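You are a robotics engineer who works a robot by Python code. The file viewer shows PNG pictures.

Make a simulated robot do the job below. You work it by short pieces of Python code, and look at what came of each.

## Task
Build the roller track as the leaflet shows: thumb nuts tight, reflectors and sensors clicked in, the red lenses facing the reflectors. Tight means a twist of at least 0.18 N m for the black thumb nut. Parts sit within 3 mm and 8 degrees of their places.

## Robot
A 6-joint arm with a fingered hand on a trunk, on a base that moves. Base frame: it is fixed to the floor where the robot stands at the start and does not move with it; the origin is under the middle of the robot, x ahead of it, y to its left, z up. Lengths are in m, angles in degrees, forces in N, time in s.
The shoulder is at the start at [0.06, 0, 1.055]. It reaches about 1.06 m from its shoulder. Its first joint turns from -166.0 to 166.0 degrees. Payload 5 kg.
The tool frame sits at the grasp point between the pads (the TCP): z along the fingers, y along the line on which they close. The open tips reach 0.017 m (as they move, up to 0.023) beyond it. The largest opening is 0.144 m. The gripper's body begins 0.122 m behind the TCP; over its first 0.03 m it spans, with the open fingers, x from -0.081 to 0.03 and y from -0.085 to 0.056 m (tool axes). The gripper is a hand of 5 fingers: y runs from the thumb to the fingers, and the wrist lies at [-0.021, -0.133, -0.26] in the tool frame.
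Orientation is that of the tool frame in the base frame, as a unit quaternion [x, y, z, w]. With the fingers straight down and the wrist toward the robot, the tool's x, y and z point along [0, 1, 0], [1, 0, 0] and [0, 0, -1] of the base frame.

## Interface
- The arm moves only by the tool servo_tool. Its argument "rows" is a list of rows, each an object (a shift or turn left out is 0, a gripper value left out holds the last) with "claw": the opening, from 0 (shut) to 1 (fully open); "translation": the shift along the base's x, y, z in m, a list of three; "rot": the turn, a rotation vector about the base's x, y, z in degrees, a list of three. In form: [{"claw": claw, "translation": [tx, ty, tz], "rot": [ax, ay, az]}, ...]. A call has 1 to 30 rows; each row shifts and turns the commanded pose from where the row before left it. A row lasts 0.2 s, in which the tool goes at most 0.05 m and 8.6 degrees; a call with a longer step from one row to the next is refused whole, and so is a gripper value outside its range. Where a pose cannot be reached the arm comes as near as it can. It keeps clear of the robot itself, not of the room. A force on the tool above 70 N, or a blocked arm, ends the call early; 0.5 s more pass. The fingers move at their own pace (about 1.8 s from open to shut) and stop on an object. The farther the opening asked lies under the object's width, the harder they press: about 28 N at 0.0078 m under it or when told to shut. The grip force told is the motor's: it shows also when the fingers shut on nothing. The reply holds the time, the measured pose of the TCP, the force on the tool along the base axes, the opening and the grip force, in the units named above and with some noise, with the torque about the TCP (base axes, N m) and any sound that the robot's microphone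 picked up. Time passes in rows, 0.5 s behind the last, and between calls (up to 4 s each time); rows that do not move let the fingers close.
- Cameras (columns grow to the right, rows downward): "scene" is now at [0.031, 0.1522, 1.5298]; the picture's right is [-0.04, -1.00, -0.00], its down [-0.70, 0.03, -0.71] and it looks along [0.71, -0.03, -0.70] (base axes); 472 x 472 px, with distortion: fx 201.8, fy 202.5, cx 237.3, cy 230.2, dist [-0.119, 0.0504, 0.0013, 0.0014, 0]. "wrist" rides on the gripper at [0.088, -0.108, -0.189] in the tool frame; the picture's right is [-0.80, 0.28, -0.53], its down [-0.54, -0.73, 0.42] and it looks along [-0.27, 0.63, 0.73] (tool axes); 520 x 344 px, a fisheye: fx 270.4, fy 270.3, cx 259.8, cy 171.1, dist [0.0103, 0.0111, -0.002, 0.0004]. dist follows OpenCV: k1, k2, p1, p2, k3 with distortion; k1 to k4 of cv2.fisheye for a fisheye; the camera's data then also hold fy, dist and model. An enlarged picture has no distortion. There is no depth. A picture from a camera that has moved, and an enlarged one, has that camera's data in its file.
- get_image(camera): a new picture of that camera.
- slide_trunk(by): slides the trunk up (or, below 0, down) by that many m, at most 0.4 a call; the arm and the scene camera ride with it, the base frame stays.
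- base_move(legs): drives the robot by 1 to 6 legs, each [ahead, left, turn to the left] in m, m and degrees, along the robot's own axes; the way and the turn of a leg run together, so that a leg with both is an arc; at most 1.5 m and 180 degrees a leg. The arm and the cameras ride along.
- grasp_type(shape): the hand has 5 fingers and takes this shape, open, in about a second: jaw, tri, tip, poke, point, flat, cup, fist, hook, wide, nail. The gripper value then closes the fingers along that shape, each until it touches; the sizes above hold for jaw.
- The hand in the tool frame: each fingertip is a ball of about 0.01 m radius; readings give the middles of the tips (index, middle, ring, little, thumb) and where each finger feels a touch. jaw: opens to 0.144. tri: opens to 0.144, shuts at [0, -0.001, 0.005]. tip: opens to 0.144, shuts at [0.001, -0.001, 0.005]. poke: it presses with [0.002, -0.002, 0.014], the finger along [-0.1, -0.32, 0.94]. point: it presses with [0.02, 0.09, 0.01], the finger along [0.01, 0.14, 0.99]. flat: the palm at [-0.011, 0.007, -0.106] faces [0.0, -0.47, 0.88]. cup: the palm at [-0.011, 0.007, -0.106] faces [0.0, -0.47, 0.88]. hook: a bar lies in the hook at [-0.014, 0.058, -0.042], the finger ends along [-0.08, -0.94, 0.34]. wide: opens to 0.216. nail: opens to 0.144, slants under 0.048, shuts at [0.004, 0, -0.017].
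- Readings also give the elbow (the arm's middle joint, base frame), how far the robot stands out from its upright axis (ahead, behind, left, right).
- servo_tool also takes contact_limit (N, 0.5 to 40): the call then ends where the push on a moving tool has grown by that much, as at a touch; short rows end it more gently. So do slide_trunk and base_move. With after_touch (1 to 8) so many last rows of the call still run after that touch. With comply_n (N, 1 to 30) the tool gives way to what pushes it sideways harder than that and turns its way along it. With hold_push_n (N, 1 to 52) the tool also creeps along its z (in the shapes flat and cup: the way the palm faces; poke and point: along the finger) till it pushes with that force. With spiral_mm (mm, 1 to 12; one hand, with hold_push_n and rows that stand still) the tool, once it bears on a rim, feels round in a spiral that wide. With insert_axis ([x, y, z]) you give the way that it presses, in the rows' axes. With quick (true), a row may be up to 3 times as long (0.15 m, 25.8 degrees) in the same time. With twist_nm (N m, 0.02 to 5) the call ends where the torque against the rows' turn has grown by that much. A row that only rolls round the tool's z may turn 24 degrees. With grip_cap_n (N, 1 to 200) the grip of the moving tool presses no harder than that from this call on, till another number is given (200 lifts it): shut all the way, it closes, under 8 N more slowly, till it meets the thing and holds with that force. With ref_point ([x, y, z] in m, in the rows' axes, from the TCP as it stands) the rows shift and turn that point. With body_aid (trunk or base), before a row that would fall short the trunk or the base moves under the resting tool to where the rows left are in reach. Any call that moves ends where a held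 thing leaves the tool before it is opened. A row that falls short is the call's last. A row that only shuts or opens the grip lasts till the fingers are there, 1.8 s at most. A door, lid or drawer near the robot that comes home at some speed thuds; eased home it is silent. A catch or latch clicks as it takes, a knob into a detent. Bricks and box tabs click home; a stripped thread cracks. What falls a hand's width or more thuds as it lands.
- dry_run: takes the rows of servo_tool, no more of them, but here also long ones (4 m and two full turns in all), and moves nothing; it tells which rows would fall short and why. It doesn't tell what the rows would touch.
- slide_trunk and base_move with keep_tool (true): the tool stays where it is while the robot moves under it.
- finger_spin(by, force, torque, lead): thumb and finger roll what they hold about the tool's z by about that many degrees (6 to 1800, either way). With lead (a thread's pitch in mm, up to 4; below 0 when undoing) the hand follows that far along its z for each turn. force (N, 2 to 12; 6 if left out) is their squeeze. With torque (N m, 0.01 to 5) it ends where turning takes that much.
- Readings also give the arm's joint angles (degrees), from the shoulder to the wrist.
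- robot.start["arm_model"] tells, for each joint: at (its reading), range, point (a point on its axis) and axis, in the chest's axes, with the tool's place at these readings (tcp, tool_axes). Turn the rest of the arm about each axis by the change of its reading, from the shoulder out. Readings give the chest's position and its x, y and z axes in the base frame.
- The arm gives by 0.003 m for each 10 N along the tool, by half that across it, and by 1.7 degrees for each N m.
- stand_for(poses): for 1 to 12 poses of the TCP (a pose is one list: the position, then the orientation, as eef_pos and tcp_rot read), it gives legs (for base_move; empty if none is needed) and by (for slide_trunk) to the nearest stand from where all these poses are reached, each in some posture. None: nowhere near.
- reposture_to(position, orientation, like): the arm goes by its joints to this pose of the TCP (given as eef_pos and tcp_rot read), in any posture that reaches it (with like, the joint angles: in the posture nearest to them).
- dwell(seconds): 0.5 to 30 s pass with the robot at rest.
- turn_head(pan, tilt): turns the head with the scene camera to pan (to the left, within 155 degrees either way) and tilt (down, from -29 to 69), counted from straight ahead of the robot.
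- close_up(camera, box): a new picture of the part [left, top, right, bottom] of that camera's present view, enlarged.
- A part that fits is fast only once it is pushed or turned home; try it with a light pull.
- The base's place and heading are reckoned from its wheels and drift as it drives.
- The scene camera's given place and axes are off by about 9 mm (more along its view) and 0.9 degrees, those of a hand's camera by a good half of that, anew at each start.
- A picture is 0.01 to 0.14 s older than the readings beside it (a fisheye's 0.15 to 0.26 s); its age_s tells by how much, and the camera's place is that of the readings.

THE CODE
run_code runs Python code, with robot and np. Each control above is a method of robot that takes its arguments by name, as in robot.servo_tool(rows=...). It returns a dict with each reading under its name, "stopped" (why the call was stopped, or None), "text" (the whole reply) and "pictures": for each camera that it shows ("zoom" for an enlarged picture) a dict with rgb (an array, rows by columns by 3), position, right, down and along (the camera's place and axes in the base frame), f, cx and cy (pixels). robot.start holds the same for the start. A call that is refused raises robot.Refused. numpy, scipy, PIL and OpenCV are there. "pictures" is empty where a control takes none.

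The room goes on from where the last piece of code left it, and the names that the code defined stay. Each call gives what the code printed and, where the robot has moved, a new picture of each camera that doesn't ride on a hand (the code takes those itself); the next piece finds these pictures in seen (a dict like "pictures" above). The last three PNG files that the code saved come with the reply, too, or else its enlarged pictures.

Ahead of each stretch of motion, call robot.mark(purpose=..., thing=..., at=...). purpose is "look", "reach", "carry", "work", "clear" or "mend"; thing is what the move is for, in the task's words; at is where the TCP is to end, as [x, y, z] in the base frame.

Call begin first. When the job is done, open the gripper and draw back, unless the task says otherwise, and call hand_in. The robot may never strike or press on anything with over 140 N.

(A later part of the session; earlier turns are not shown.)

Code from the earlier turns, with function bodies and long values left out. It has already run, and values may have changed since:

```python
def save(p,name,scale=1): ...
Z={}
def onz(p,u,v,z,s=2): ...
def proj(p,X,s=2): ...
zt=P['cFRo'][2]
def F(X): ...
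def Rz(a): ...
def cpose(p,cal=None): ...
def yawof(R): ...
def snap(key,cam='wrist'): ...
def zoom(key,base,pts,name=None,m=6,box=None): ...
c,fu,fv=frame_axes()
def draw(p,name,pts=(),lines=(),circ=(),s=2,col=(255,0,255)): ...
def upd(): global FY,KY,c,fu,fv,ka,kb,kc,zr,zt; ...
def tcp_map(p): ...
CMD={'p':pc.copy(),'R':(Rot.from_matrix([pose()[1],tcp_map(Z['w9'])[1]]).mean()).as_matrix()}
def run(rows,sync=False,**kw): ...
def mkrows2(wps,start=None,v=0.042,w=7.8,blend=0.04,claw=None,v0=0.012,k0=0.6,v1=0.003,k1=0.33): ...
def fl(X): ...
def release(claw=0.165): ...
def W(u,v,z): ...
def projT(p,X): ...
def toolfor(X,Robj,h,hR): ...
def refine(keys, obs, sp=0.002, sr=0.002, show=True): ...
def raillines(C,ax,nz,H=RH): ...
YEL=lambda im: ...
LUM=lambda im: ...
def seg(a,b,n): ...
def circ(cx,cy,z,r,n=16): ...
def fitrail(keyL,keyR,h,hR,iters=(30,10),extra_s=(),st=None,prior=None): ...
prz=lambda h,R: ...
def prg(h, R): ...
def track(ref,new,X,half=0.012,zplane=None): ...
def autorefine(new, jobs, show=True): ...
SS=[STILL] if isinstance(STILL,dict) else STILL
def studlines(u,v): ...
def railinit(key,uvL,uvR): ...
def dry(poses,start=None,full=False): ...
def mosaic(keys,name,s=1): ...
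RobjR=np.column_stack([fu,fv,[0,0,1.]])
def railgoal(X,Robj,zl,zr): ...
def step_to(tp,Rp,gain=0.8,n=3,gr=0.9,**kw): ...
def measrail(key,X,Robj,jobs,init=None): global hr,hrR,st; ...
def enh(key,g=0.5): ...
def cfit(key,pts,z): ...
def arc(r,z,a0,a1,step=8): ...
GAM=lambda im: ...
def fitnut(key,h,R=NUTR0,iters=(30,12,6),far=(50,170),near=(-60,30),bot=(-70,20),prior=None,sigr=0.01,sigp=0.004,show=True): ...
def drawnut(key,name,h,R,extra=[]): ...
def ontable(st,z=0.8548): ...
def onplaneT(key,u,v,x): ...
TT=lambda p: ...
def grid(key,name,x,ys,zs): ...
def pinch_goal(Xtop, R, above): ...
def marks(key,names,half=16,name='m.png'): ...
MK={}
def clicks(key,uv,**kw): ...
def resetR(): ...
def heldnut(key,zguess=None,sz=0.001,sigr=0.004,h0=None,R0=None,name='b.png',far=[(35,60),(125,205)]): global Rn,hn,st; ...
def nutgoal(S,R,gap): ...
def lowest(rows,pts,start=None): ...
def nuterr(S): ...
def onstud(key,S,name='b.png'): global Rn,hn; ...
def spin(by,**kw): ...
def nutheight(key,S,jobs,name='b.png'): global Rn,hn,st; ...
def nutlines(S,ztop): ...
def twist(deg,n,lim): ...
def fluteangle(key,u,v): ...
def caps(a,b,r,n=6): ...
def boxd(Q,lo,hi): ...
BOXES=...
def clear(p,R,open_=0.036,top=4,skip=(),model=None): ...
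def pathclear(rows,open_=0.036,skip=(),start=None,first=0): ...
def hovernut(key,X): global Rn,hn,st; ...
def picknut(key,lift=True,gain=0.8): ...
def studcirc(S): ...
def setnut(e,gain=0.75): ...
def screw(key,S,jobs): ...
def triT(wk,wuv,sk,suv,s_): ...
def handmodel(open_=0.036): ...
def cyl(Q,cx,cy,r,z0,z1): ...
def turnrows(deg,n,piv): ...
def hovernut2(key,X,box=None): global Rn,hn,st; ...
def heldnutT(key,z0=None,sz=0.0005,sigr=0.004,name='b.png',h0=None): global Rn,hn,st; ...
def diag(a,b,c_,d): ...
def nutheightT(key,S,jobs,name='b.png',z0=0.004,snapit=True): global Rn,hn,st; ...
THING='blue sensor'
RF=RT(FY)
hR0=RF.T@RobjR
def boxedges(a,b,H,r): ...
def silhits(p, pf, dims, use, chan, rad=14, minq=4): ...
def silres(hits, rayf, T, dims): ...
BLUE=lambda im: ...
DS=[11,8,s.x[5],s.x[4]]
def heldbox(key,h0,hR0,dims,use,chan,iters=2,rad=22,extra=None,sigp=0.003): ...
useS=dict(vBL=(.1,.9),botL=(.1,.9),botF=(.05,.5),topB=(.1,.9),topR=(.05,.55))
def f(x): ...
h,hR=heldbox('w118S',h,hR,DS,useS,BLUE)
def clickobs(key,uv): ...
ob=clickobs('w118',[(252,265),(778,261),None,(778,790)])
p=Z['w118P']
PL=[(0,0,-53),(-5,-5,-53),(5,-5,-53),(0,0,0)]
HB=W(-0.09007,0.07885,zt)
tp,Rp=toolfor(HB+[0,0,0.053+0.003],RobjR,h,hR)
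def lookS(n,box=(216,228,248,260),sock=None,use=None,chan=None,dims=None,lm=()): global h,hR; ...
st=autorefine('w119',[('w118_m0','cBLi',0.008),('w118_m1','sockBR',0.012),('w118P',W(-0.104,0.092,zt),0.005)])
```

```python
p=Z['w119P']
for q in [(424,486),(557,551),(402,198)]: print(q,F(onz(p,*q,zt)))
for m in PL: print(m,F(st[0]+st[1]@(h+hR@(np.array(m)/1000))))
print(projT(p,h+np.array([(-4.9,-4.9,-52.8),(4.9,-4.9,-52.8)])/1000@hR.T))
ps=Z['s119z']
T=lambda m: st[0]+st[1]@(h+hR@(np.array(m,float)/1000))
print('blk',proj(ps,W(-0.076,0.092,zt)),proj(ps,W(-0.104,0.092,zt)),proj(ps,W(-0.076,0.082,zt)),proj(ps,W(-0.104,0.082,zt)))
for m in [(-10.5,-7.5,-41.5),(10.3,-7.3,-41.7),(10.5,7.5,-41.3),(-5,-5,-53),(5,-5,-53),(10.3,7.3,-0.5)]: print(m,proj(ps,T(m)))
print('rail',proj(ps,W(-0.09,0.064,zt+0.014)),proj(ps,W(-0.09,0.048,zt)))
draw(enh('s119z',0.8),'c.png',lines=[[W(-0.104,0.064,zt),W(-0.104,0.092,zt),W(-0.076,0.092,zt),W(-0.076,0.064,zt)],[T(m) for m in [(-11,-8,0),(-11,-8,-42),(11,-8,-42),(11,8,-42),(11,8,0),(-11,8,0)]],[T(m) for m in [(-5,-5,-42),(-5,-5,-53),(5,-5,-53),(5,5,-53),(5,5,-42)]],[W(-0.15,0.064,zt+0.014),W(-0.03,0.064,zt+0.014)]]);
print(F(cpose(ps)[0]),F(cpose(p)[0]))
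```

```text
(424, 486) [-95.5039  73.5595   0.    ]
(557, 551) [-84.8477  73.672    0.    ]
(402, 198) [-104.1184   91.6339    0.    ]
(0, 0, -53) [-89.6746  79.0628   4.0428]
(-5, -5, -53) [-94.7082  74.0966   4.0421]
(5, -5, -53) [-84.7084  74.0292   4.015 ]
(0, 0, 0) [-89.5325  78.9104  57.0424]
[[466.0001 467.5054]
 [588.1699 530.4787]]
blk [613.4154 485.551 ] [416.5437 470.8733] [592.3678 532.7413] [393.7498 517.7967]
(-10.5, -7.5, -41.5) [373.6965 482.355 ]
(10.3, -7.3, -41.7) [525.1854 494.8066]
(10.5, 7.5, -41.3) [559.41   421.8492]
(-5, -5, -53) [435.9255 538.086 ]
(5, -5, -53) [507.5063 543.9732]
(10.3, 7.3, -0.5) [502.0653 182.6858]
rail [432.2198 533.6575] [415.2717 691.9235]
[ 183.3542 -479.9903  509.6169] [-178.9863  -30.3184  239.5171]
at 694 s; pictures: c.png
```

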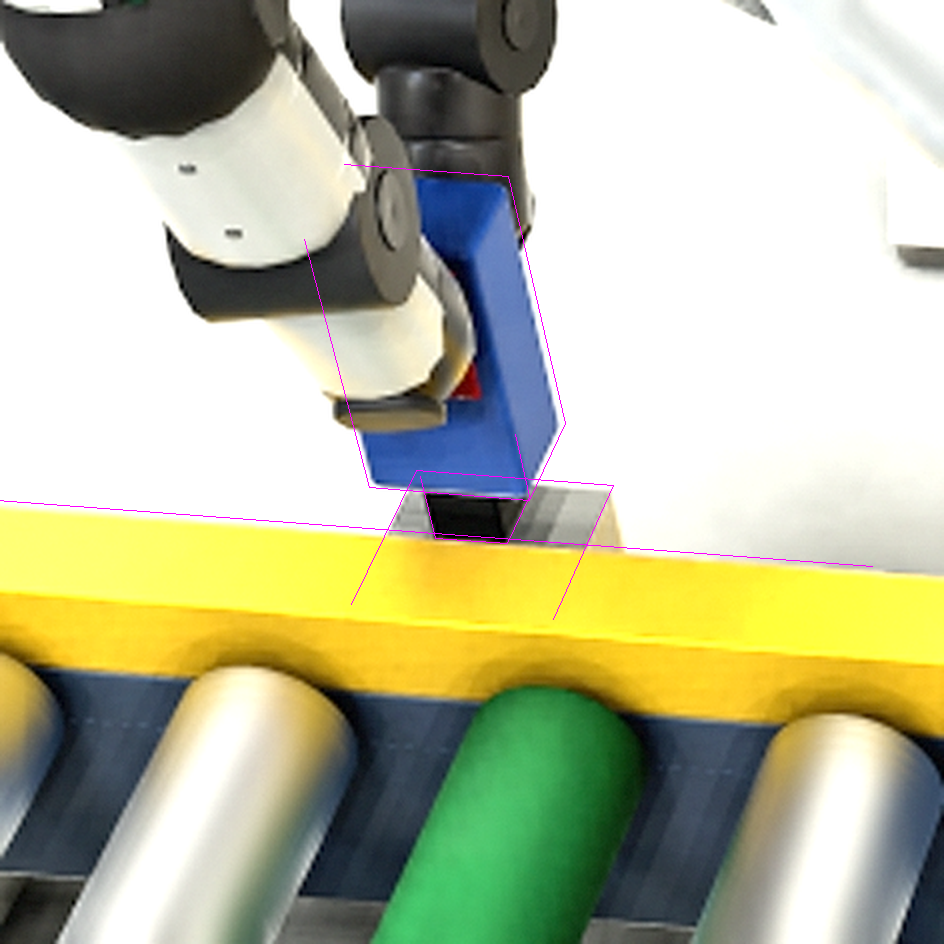

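```python
d=-0.00045*fu-0.0001*fv
rows=[{'translation':fl(d*0.7+[0,0,-0.001])},{'translation':fl(d*0.3+[0,0,-0.001])}]+[{'translation':[0,0,-0.001]}]*7
r=run(rows+SS,contact_limit=3)
print(r['stopped'])
lookS(120,sock=HB)
LMB=[('w118_m0','cBLi',0.008),('w118_m1','sockBR',0.012),('w118P',W(-0.104,0.092,zt),0.005)]
st=autorefine('w120',LMB)
for m in PL: print(m,F(st[0]+st[1]@(h+hR@(np.array(m)/1000))))
```

```text
t 695.9 p [0.6847 0.2281 0.9461] yaw -10.0 err [0.7 0.8 1.2] [-0.07  0.01 -0.79] F [-0.3, -0.4, -0.4] T [0.01, 0.01, -0.01] w 0.0127 g 25.2 ['touch: [[0.0022, 0.0086, 0.0045], -, -, -, [0.0009, -0.0079, 0.0037]]']
None
w120S 35 rms 0.026 h [ 1.2   0.15 -3.26] rot [ 1.09 -0.7  -0.85] sd [0.17 0.23 0.32] [0.15 0.12 0.21]
adj [ 0.04 -0.01 -0.09] [ 0.7 -0.1  0.6] res [-0.  -0.7 -0.1  0.   0.1  0.6]
(0, 0, -53) [-90.106   79.3082  -3.5484]
(-5, -5, -53) [-95.2294  74.4348  -3.5835]
(5, -5, -53) [-85.2326  74.1848  -3.5328]
(0, 0, 0) [-90.3773  79.211   49.4508]
at 696 s; pictures: scene, a.png, c.png
```

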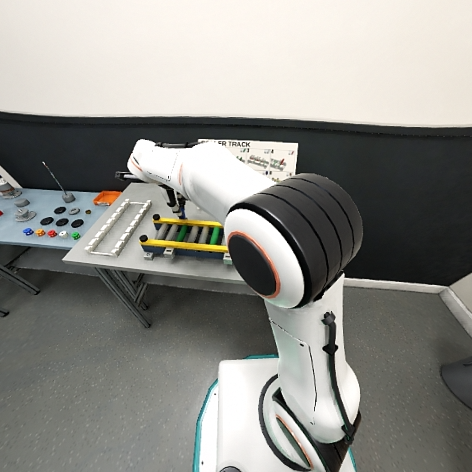

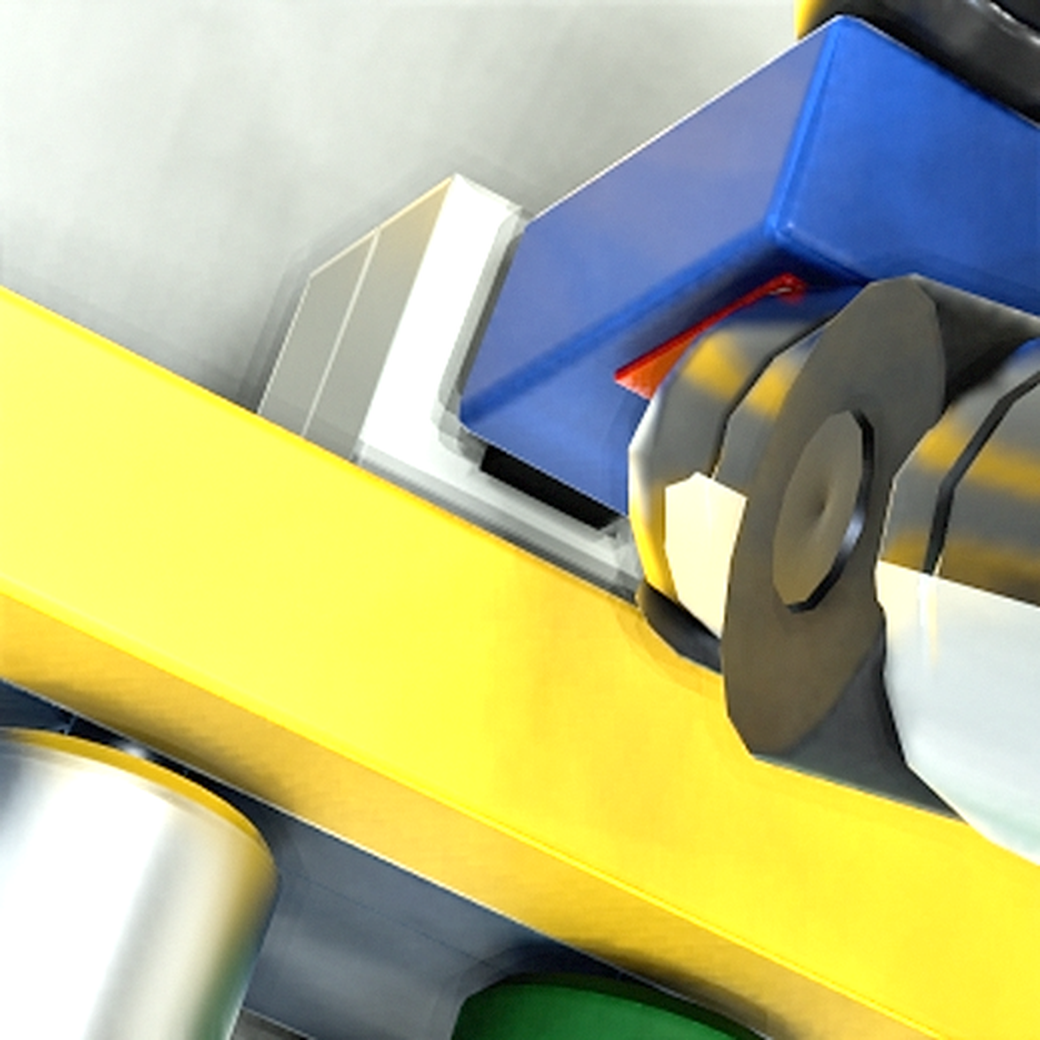

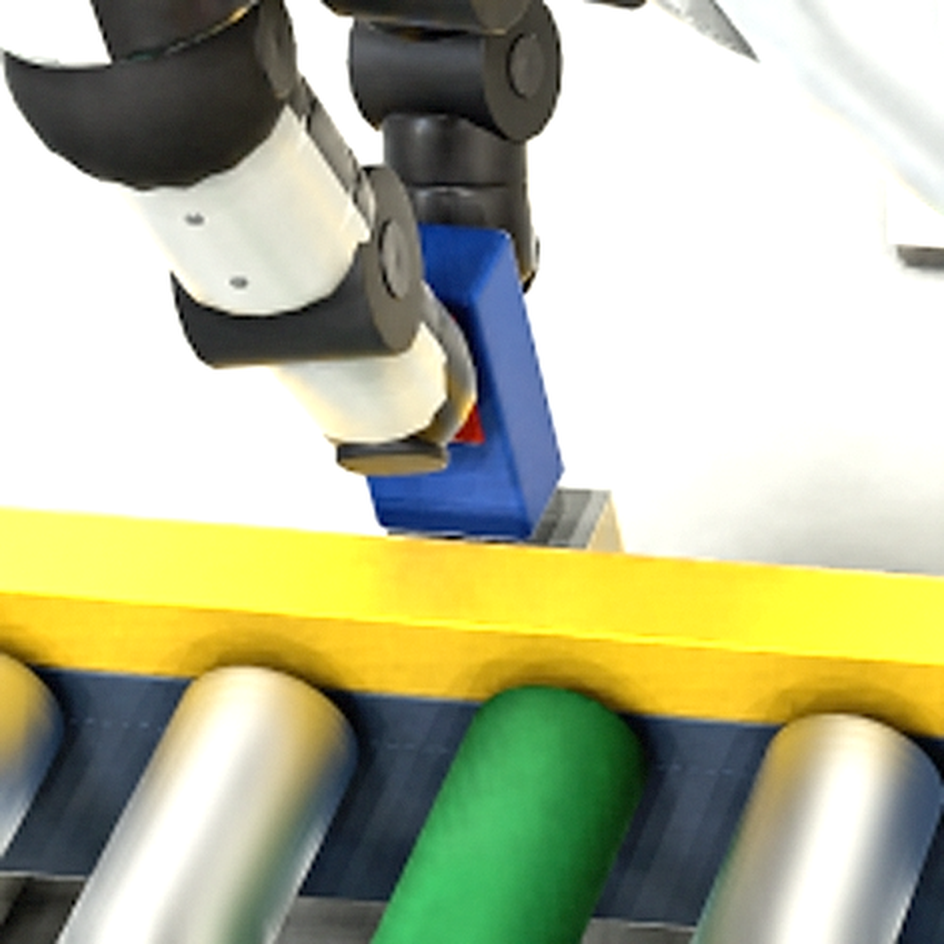

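```python
robot.mark(purpose='work',thing=THING,at=fl(CMD['p']-[0,0,0.009]))
rows=[{'translation':[0,0,-0.0015]}]*3+[{'translation':[0,0,-0.001]}]*10
r=run(rows+SS,contact_limit=16)
print(r['stopped']); print(r['text'])
lookS(121,sock=HB)
st=autorefine('w121',LMB)
for m in PL: print(m,F(st[0]+st[1]@(h+hR@(np.array(m)/1000))))
```

```text
t 698.9 p [0.6848 0.2277 0.938 ] yaw -9.8 err [0.8 0.4 7.6] [ 0.15 -0.25 -0.62] F [-0.1, -1.2, 12.6] T [0.06, 0.02, -0.02] w 0.0127 g 25.2 ['touch: [[0.0023, 0.0073, 0.0049], -, -, -, [0.0014, -0.0073, 0.0032]]', 'heard: snap']
None
t: 698.9
eef_pos: [0.6848, 0.2277, 0.938]
tcp_rot: [0.765, 0.644, 0.011, 0.006]
contact_force: [-0.1, -1.2, 12.6]
torque: [0.06, 0.02, -0.02]
grip_width: 0.0127
grasp_force: 25.2
shape: tip
fingertips: [[0.0023, 0.0139, 0.0052], [-0.012, -0.0031, -0.0828], [-0.035, -0.0057, -0.0928], [-0.053, -0.0074, -0.0998], [0.0011, -0.0159, 0.0031]]
touch: [[0.0023, 0.0073, 0.0049], -, -, -, [0.0014, -0.0073, 0.0032]]
joint angles: [-37.2, 16.5, 0.0, 89.8, -51.8, 59.9, 49.2]
elbow: [0.2221, -0.0195, 1.2733]
joints allow a turn about the tool's z of: [80.0, -140.0]
trunk travel left (down, up): [-0.354, 0.236]
robot x, y, heading: [0.0568, -0.1064, 0.7]
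stands out: [0.691, 0.319, 0.453, 0.319]
chest position: [0.054, -0.1057, 0.9445]
chest axes: [[0.9999, 0.0115, -0.0002], [-0.0115, 0.9999, -0.0009], [0.0002, 0.0009, 1.0]]
head pan, tilt: [-2.1, 44.7]
heard: snap
w121S 35 rms 0.141 h [ 2.95 -1.71 -7.2 ] rot [ 2.57 -1.81 -0.26] sd [0.32 0.4  0.57] [0.25 0.21 0.34]
lost [0.7012 0.2408 0.9005] (array([540.3417, 511.8644]), np.float32(0.7569726))
adj [ 0.08 -0.01 -0.19] [0.8 0.5 0.2] res [ 0.2 -0.5 -0.3  0.8]
(0, 0, -53) [-91.0421  75.8204  -7.891 ]
(-5, -5, -53) [-96.2225  71.0076  -7.9187]
(5, -5, -53) [-86.2315  70.6412  -7.7068]
(0, 0, 0) [-92.1336  76.6907  45.0906]
at 699 s; pictures: scene, a.png, c.png
```

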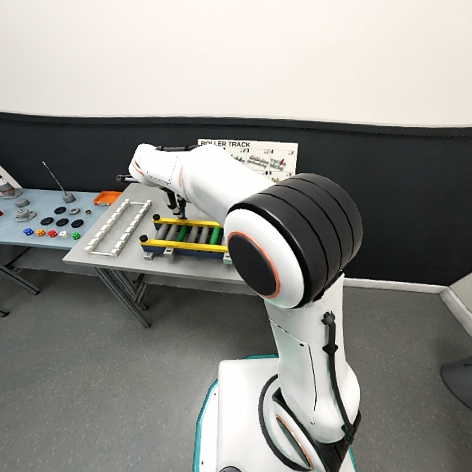

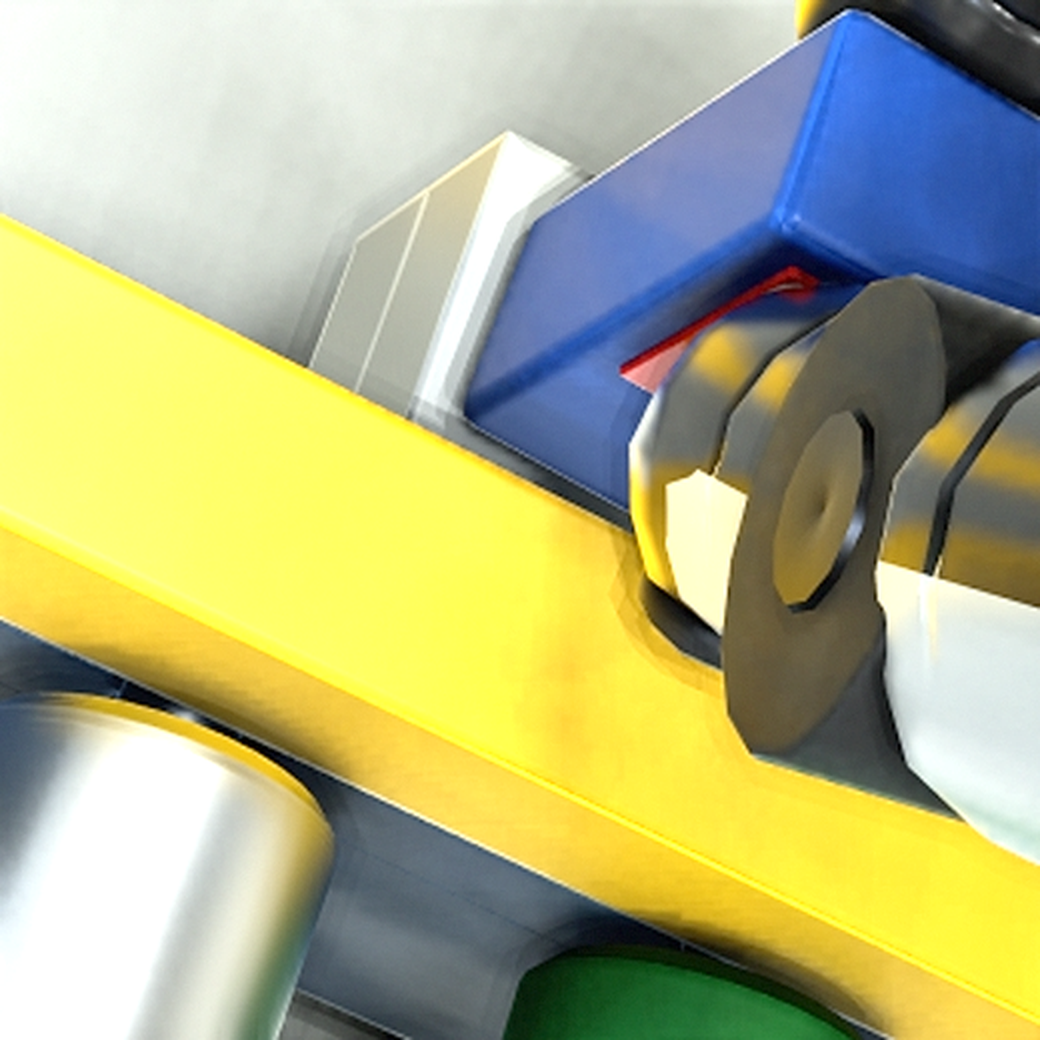

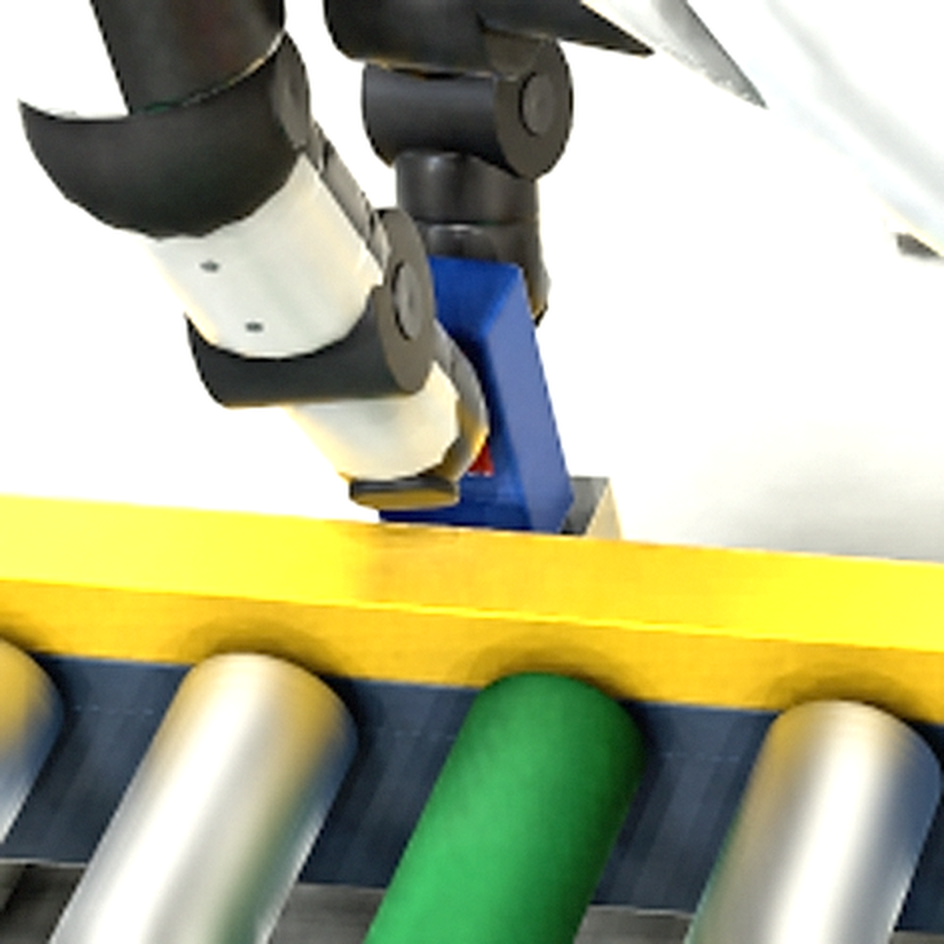

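```python
rows=[{'translation':[0,0,z]} for z in (0.003,0.003,0.0015,0.001)]
r=run(rows+SS+SS)
print(r['text'])
```

```text
t 700.2 p [0.6852 0.229  0.9392] yaw -10.0 err [1.2 1.7 0.3] [-0.14  0.1  -0.79] F [-0.3, -3.3, -1.8] T [-0.04, 0.0, 0.02] w 0.0126 g 25.2 ['mean force: [0.15, -2.36, -0.33]', 'touch: [[0.0019, 0.0085, 0.0048], -, -, -, [0.0013, -0.0072, 0.0036]]']
t: 700.2
eef_pos: [0.6852, 0.229, 0.9392]
tcp_rot: [0.766, 0.643, 0.007, 0.006]
contact_force: [-0.3, -3.3, -1.8]
mean force: [0.15, -2.36, -0.33]
torque: [-0.04, 0.0, 0.02]
grip_width: 0.0126
grasp_force: 25.2
shape: tip
fingertips: [[0.0021, 0.0148, 0.0053], [-0.012, -0.0031, -0.0828], [-0.035, -0.0057, -0.0928], [-0.053, -0.0074, -0.0998], [0.0011, -0.0159, 0.0031]]
touch: [[0.0019, 0.0085, 0.0048], -, -, -, [0.0013, -0.0072, 0.0036]]
joint angles: [-37.3, 16.6, 0.0, 89.4, -51.8, 60.7, 48.6]
elbow: [0.2249, -0.0222, 1.2726]
joints allow a turn about the tool's z of: [70.0, -140.0]
trunk travel left (down, up): [-0.354, 0.236]
robot x, y, heading: [0.0569, -0.1064, 0.7]
stands out: [0.691, 0.319, 0.455, 0.319]
chest position: [0.0556, -0.1066, 0.9449]
chest axes: [[0.9999, 0.0115, -0.001], [-0.0115, 0.9999, -0.0011], [0.001, 0.0011, 1.0]]
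head pan, tilt: [-2.1, 44.7]
at 700 s; pictures: scene
```

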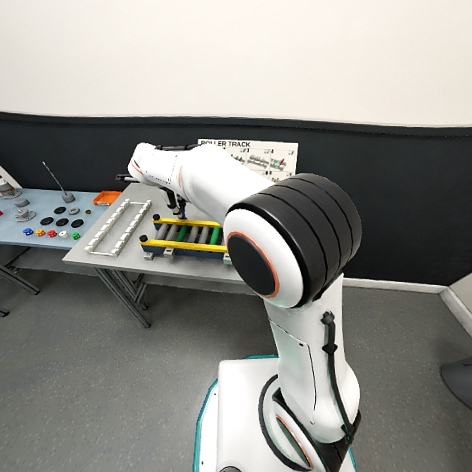

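```python
r=run([{'translation':[0,0,0.001]}]*2+SS+SS)
```

```text
t 701.1 p [0.685  0.2289 0.9393] yaw -9.8 err [ 1.   1.6 -1.6] [-0.16 -0.06 -0.63] F [2.6, -2.5, -1.7] T [-0.03, -0.03, -0.03] w 0.0126 g 25.3 ['mean force: [2.68, -2.73, -2.83]', 'touch: [[0.0023, 0.0083, 0.0052], -, -, -, [0.0009, -0.0082, 0.0035]]']
at 701 s; pictures: scene
```

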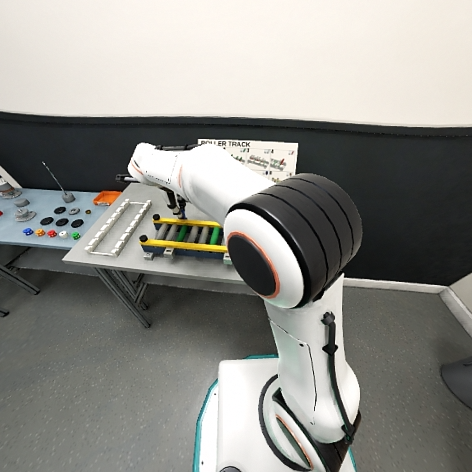

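```python
release(0.165)
BOXES['senL']=((-101,71,0),(-79,87,42))
g=W(0.3658,0.1005,zt-0.003)
hov=g+[0,0,0.022]
wps=[(CMD['p']+[0,0,0.040],None),(W(0.335,0.1005,zt+0.072),Rz(0.3)@RF),(g+[0,0,0.045],None),(hov,None)]
rows=mkrows2(wps,blend=[0.016,0.04,0.015])
print(len(rows),pathclear(rows,open_=0.024,skip=('senR',),first=2),dry([(hov,RF)]))
robot.mark(purpose='reach',thing=THING,at=fl(g))
r=run(rows+SS)
snap('w122'); zoom('w122S','w122',None,'a.png',box=[195,200,275,280]); save(Z['w122'],'b.png',2)
st=autorefine('w122',[('w115_m0','trayscrew',0.006),('w115_m1','sockBR',0.012),('w115_m2','cBRi',0.008)])
print(F(st[0]),yawof(st[1])-FY)
```

```text
t 703.2 p [0.6849 0.229  0.9394] yaw -9.8 err [ 0.9  1.7 -1.5] [-0.07  0.01 -0.63] F [0.1, 0.1, 0.3] T [0.0, 0.01, 0.02] w 0.0214 g 0.1 ['mean force: [0.67, -0.03, 0.27]']
19 (28.9, 'refR', 18) every row is in reach
t 707.5 p [ 0.6468 -0.2262  0.919 ] yaw -8.1 err [ 0.1 -0.3 -0.5] [ 0.02  0.32 -0.72] F [0.3, 1.0, -0.2] T [-0.01, 0.0, -0.01] w 0.0222 g 0.1 []
out sockBR
lost cBRi (array([575.9114, 537.3474]), np.float32(0.7711635))
adj [-0.02 -0.03 -0.  ] [ 1.7 -1.   0.4] res [ 0.1 -0.1]
[366.0159 101.6638  18.4676] -0.49628179178732346
at 707 s; pictures: scene, a.png, b.png
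```

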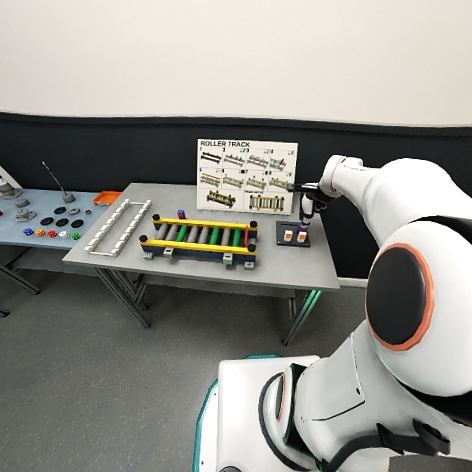

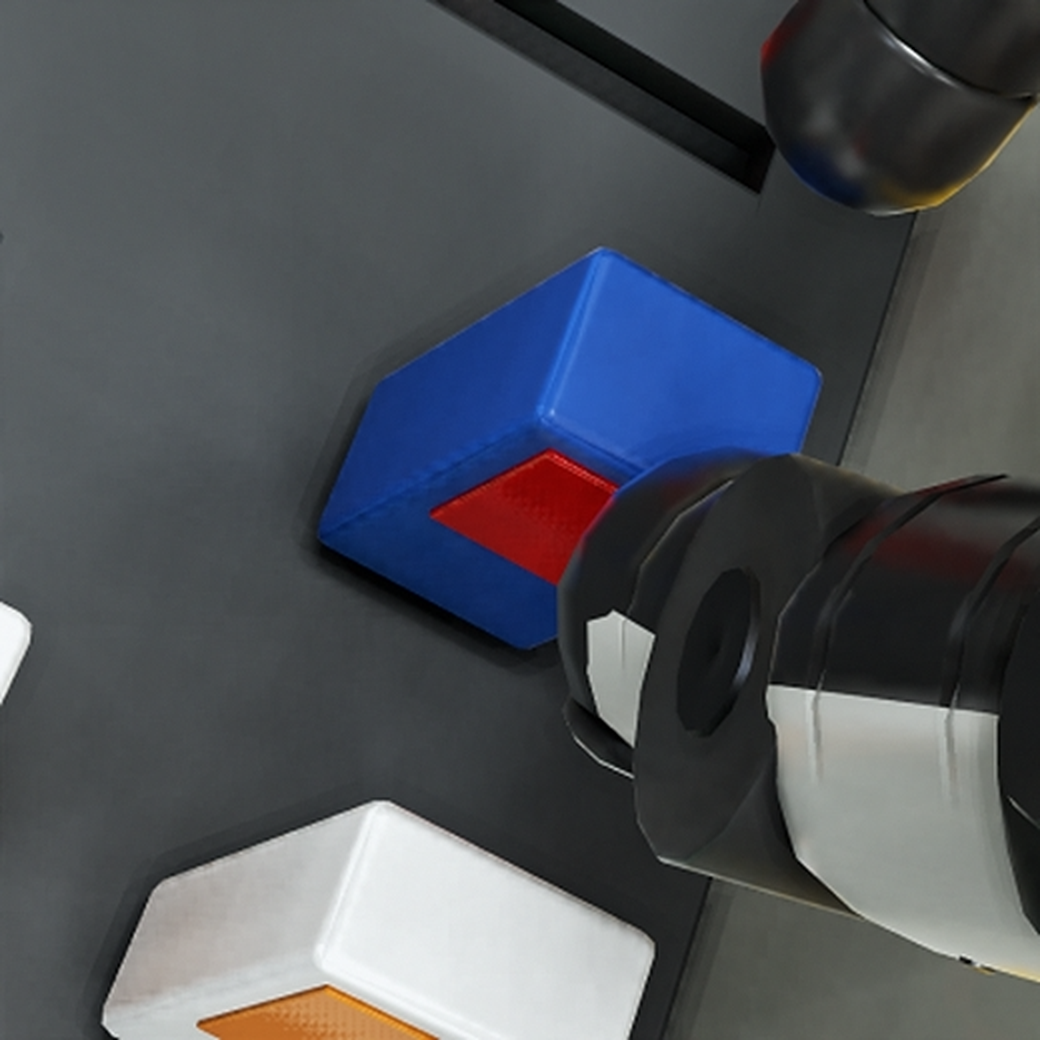

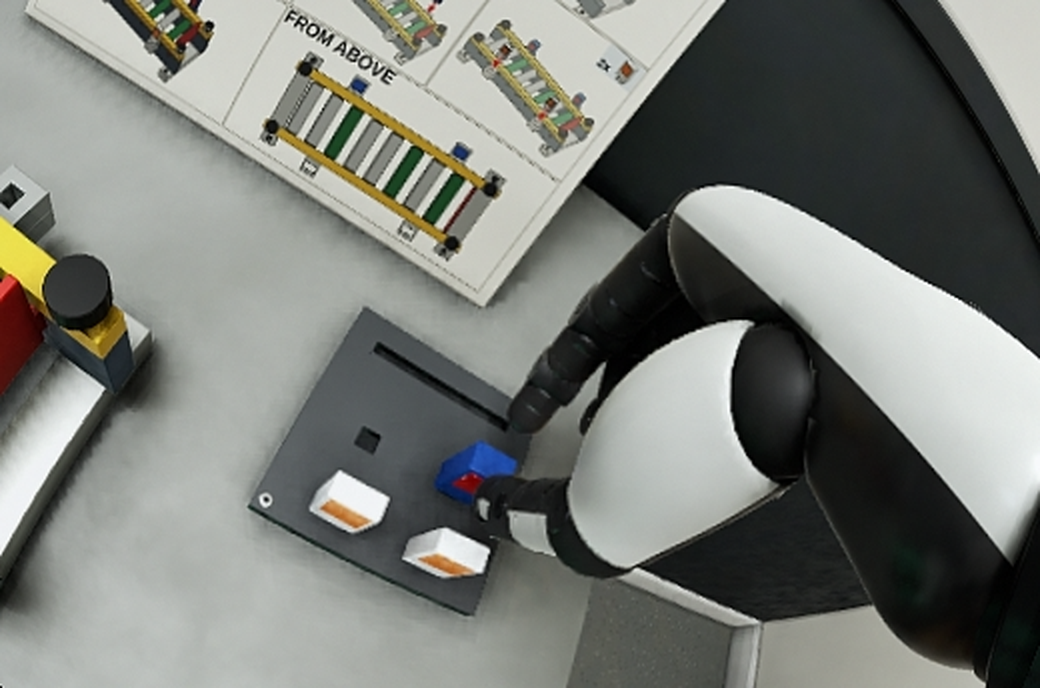

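```python
useT=dict(vBL=(.1,.9),botL=(.1,.9),botF=(.1,.9),topB=(.1,.9),topR=(.05,.35))
h0=st[1].T@(W(0.3653,0.1005,0.899)-st[0]); print(h0*1000)
h,hR=heldbox('w122S',h0,st[1].T@RobjR,DS,useT,BLUE)
print(F(st[0]+st[1]@h))
```

```text
[ 0.6582 -1.1381 19.9282]
w122S 35 rms 0.009 h [ 0.79 -1.27 20.87] rot [-0.35 -0.28 -0.56] sd [0.16 0.2  0.34] [0.11 0.1  0.16]
[365.166  100.3694  -2.3972]
at 707 s; pictures: none, as the robot has not moved
```

```python
d=st[1]@(h-np.array([0.0005,0.0003,-0.0003])); d[:2]*=0.8; print(d*1000)
rows=mkrows2([(CMD['p']+d,Rz(0.4)@CMD['R'])],v=0.005,v0=0.004,v1=0.002)
r=run(rows+SS,contact_limit=4)
snap('w123'); zoom('w123S','w123',None,'a.png',box=[200,195,280,275])
h,hR=heldbox('w123S',np.array([0.0005,0.0003,-0.0003]),hR0,DS,useS,BLUE)
if r['stopped'] is None and abs(h[0]-0.0005)<0.0015 and abs(h[1])<0.0015:
    r=run([{'claw':0.0}],grip_cap_n=25)
    snap('w124'); zoom('w124S','w124',None,'a.png',box=[200,195,280,275])
    h,hR=heldbox('w124S',np.array([0.0005,0.0003,-0.003]),hR0,DS,useS,BLUE)
```

```text
[ -1.23     0.4513 -21.1656]
t 709.0 p [ 0.6459 -0.2261  0.8987] yaw -7.5 err [ 0.4 -0.7  0.4] [ 0.02  0.32 -0.55] F [1.1, 0.7, -0.6] T [0.01, 0.01, -0.01] w 0.0222 g 0.1 []
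w123S 35 rms 0.01 h [ 0.66 -1.48  0.93] rot [-0.35 -0.23  0.04] sd [0.16 0.2  0.3 ] [0.12 0.11 0.19]
t 710.3 p [ 0.6465 -0.2271  0.8982] yaw -7.7 err [ 1.  -1.7 -0.1] [-0.07  0.25 -0.71] F [-0.9, -4.3, -0.3] T [-0.07, -0.01, -0.19] w 0.0122 g 25.1 ['mean force: [-0.02, -0.2, 0.28]', 'touch: [[0.0063, 0.0078, 0.0065], -, -, -, [0.0033, -0.0081, 0.0044]]']
w124S 35 rms 0.052 h [ 0.64 -0.92 -2.12] rot [ 0.37 -0.58 -2.71] sd [0.19 0.25 0.34] [0.17 0.13 0.22]
at 710 s; pictures: scene, a.png
```

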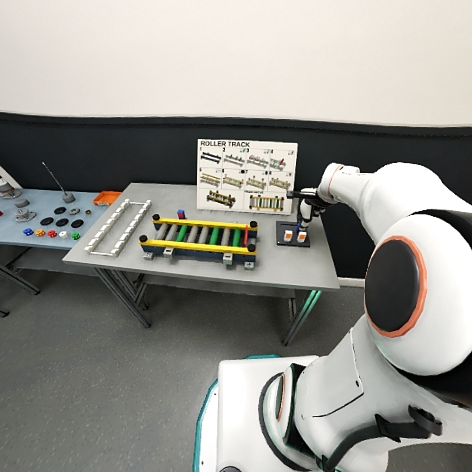

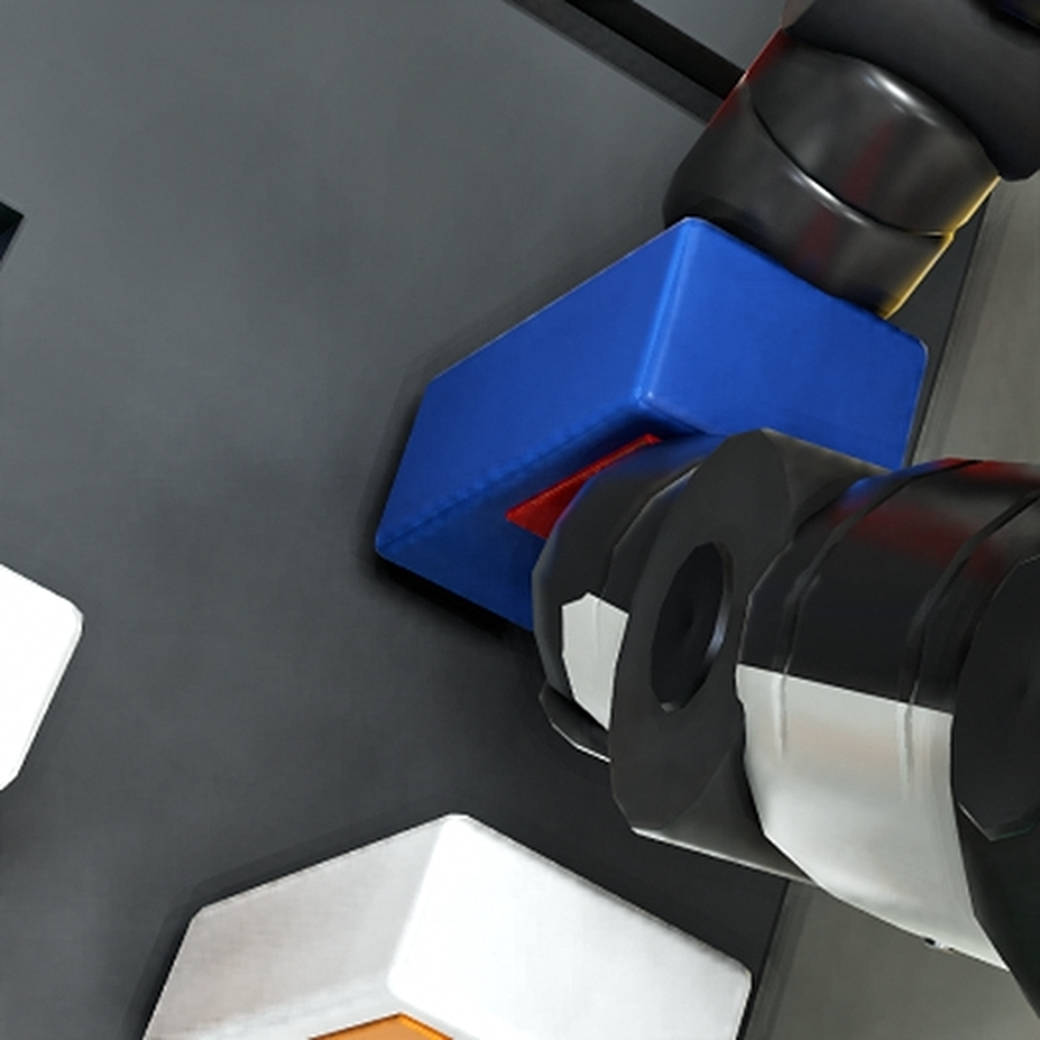

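```python
robot.mark(purpose='carry',thing=THING,at=fl(W(0.1105,0.079,zt+0.042)))
rows=[{'translation':[0,0,z]} for z in (0.003,0.005,0.007,0.008,0.008,0.007,0.005)]
r=run(rows+SS)
snap('w125'); zoom('w125S','w125',None,'a.png',box=[200,195,280,275])
h,hR=heldbox('w125S',h,hR,DS,useS,BLUE)
```

```text
t 712.3 p [ 0.6453 -0.2249  0.9418] yaw -7.7 err [-0.2  0.5  0.5] [ 0.18  0.31 -0.71] F [-0.3, 0.2, -0.2] T [-0.01, -0.02, -0.01] w 0.0117 g 24.9 ['touch: [[0.001, 0.0073, 0.004], -, -, -, [-0.0001, -0.0087, 0.0033]]']
w125S 35 rms 0.058 h [ 0.92 -0.54 -1.81] rot [ 0.53 -1.22 -2.68] sd [0.18 0.25 0.33] [0.17 0.12 0.22]
at 712 s; pictures: scene, a.png
```

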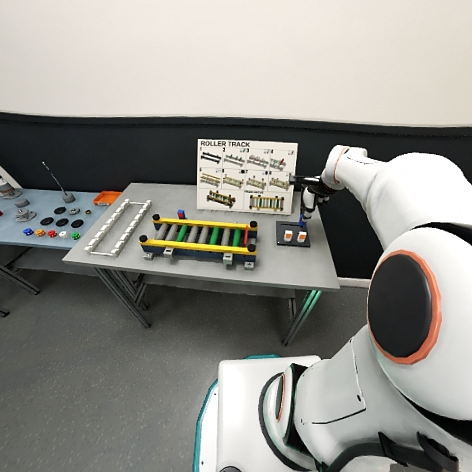

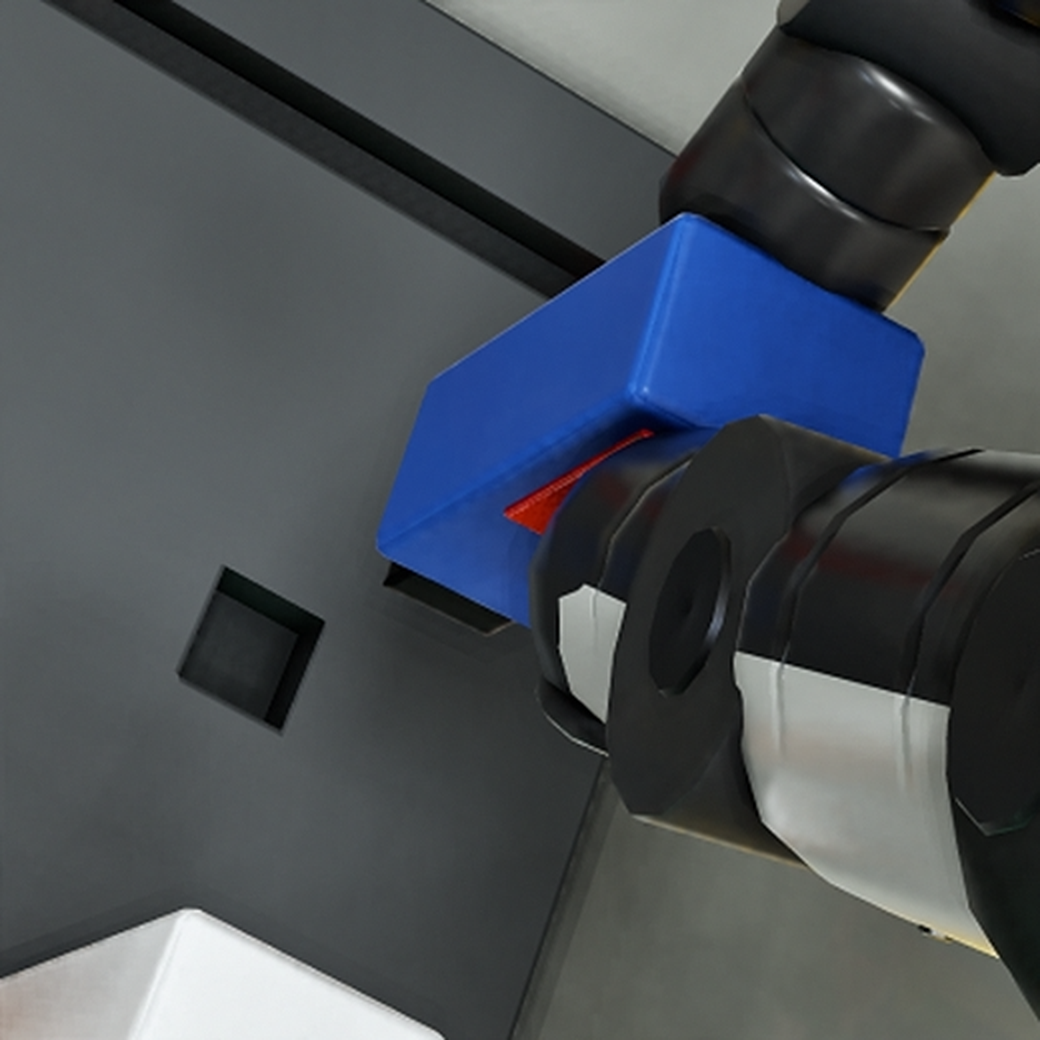

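```python
useS=dict(vBL=(.1,.9),botL=(.1,.9),botF=(.05,.5),topB=(.86,.99),topR=(.05,.55))
h,hR=heldbox('w125S',h,hR,DS,useS,BLUE)
HB=W(0.1099,0.0788,zt)
tp,Rp=toolfor(HB+[0,0,0.053+0.008],RobjR,h,hR); Rp=Rz(0.6)@Rp
wps=[(W(0.345,0.100,zt+0.076),None),(W(0.155,0.090,zt+0.078),Rp),(tp,Rp)]
rows=mkrows2(wps,blend=0.045)
print(len(rows),pathclear(rows,skip=('senR',)),dry([(tp,Rp)]))
r=run(rows+SS)
lookS(126,sock=HB)
save(Z['w126'],'b.png',2)
marks('w126',['cBRi','trayscrew',W(-0.079,0.071,zt+0.042),'cFRi'])
```

```text
w125S 35 rms 0.009 h [ 0.72 -0.2  -1.48] rot [ 0.83 -1.08 -2.71] sd [0.2  0.29 0.38] [0.22 0.13 0.25]
13 (50.7, 'railB', 12) every row is in reach
t 715.1 p [0.6599 0.0286 0.9615] yaw -10.1 err [ 0.3 -1.3  1.5] [ 0.12  0.08 -0.33] F [-0.3, 0.1, -1.4] T [-0.04, -0.01, 0.03] w 0.0117 g 25.0 ['touch: [[0.0005, 0.0085, 0.0054], -, -, -, [-0.0003, -0.0077, 0.0031]]']
w126S 35 rms 0.013 h [ 0.51  0.12 -0.98] rot [ 1.   -0.93 -2.48] sd [0.21 0.31 0.4 ] [0.23 0.14 0.25]
0 cBRi [258.7 257. ]
1 trayscrew [256.1 255.3]
2 [0.677  0.2188 0.9425] [276.4 268.4]
out cFRi
at 715 s; pictures: scene, c.png, b.png, m.png
```

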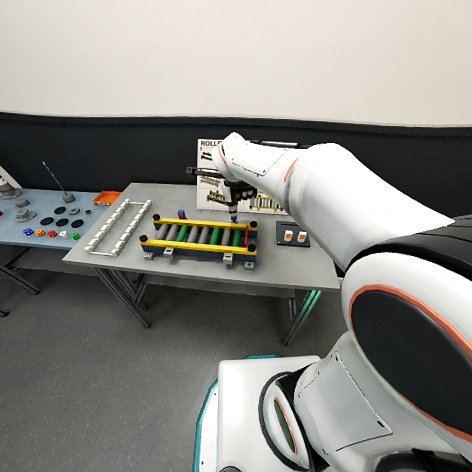

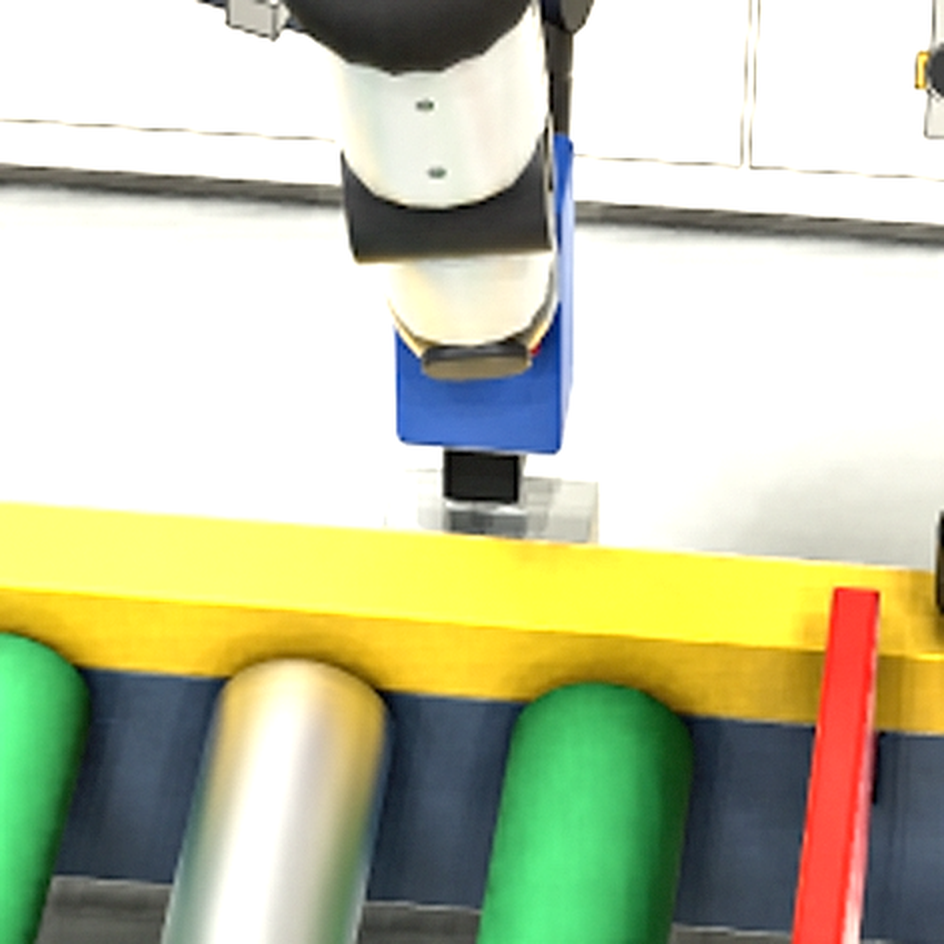

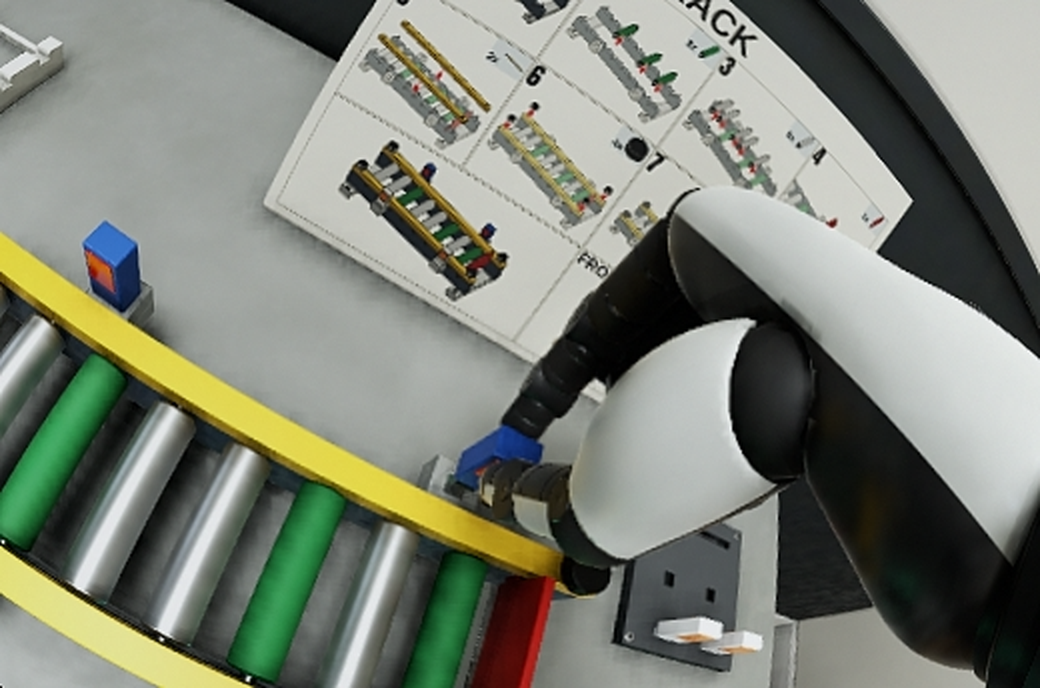

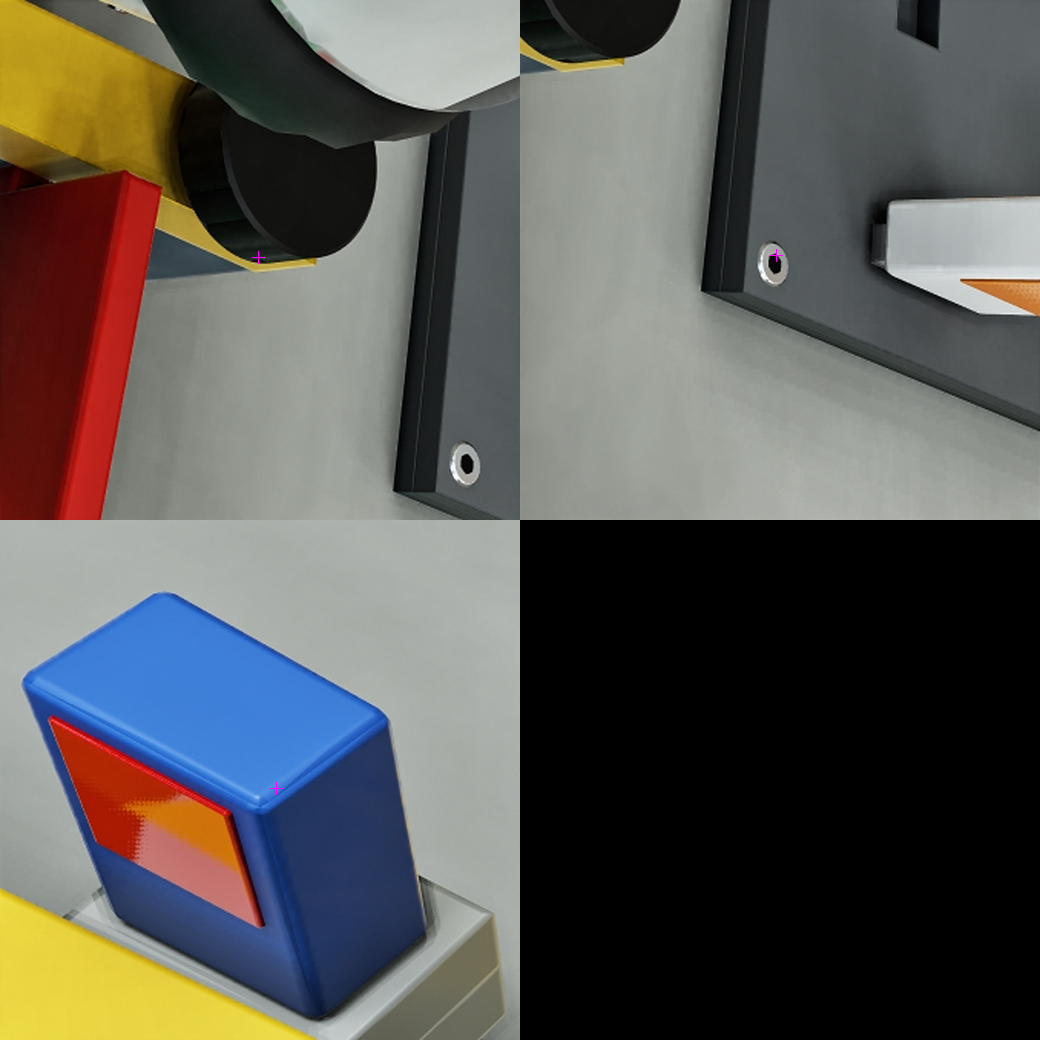

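```python
save(enh('w126P',0.8),'a.png',2); save(Z['s126z'],'c.png',2)
```

```text
at 715 s; pictures: a.png, c.png
```

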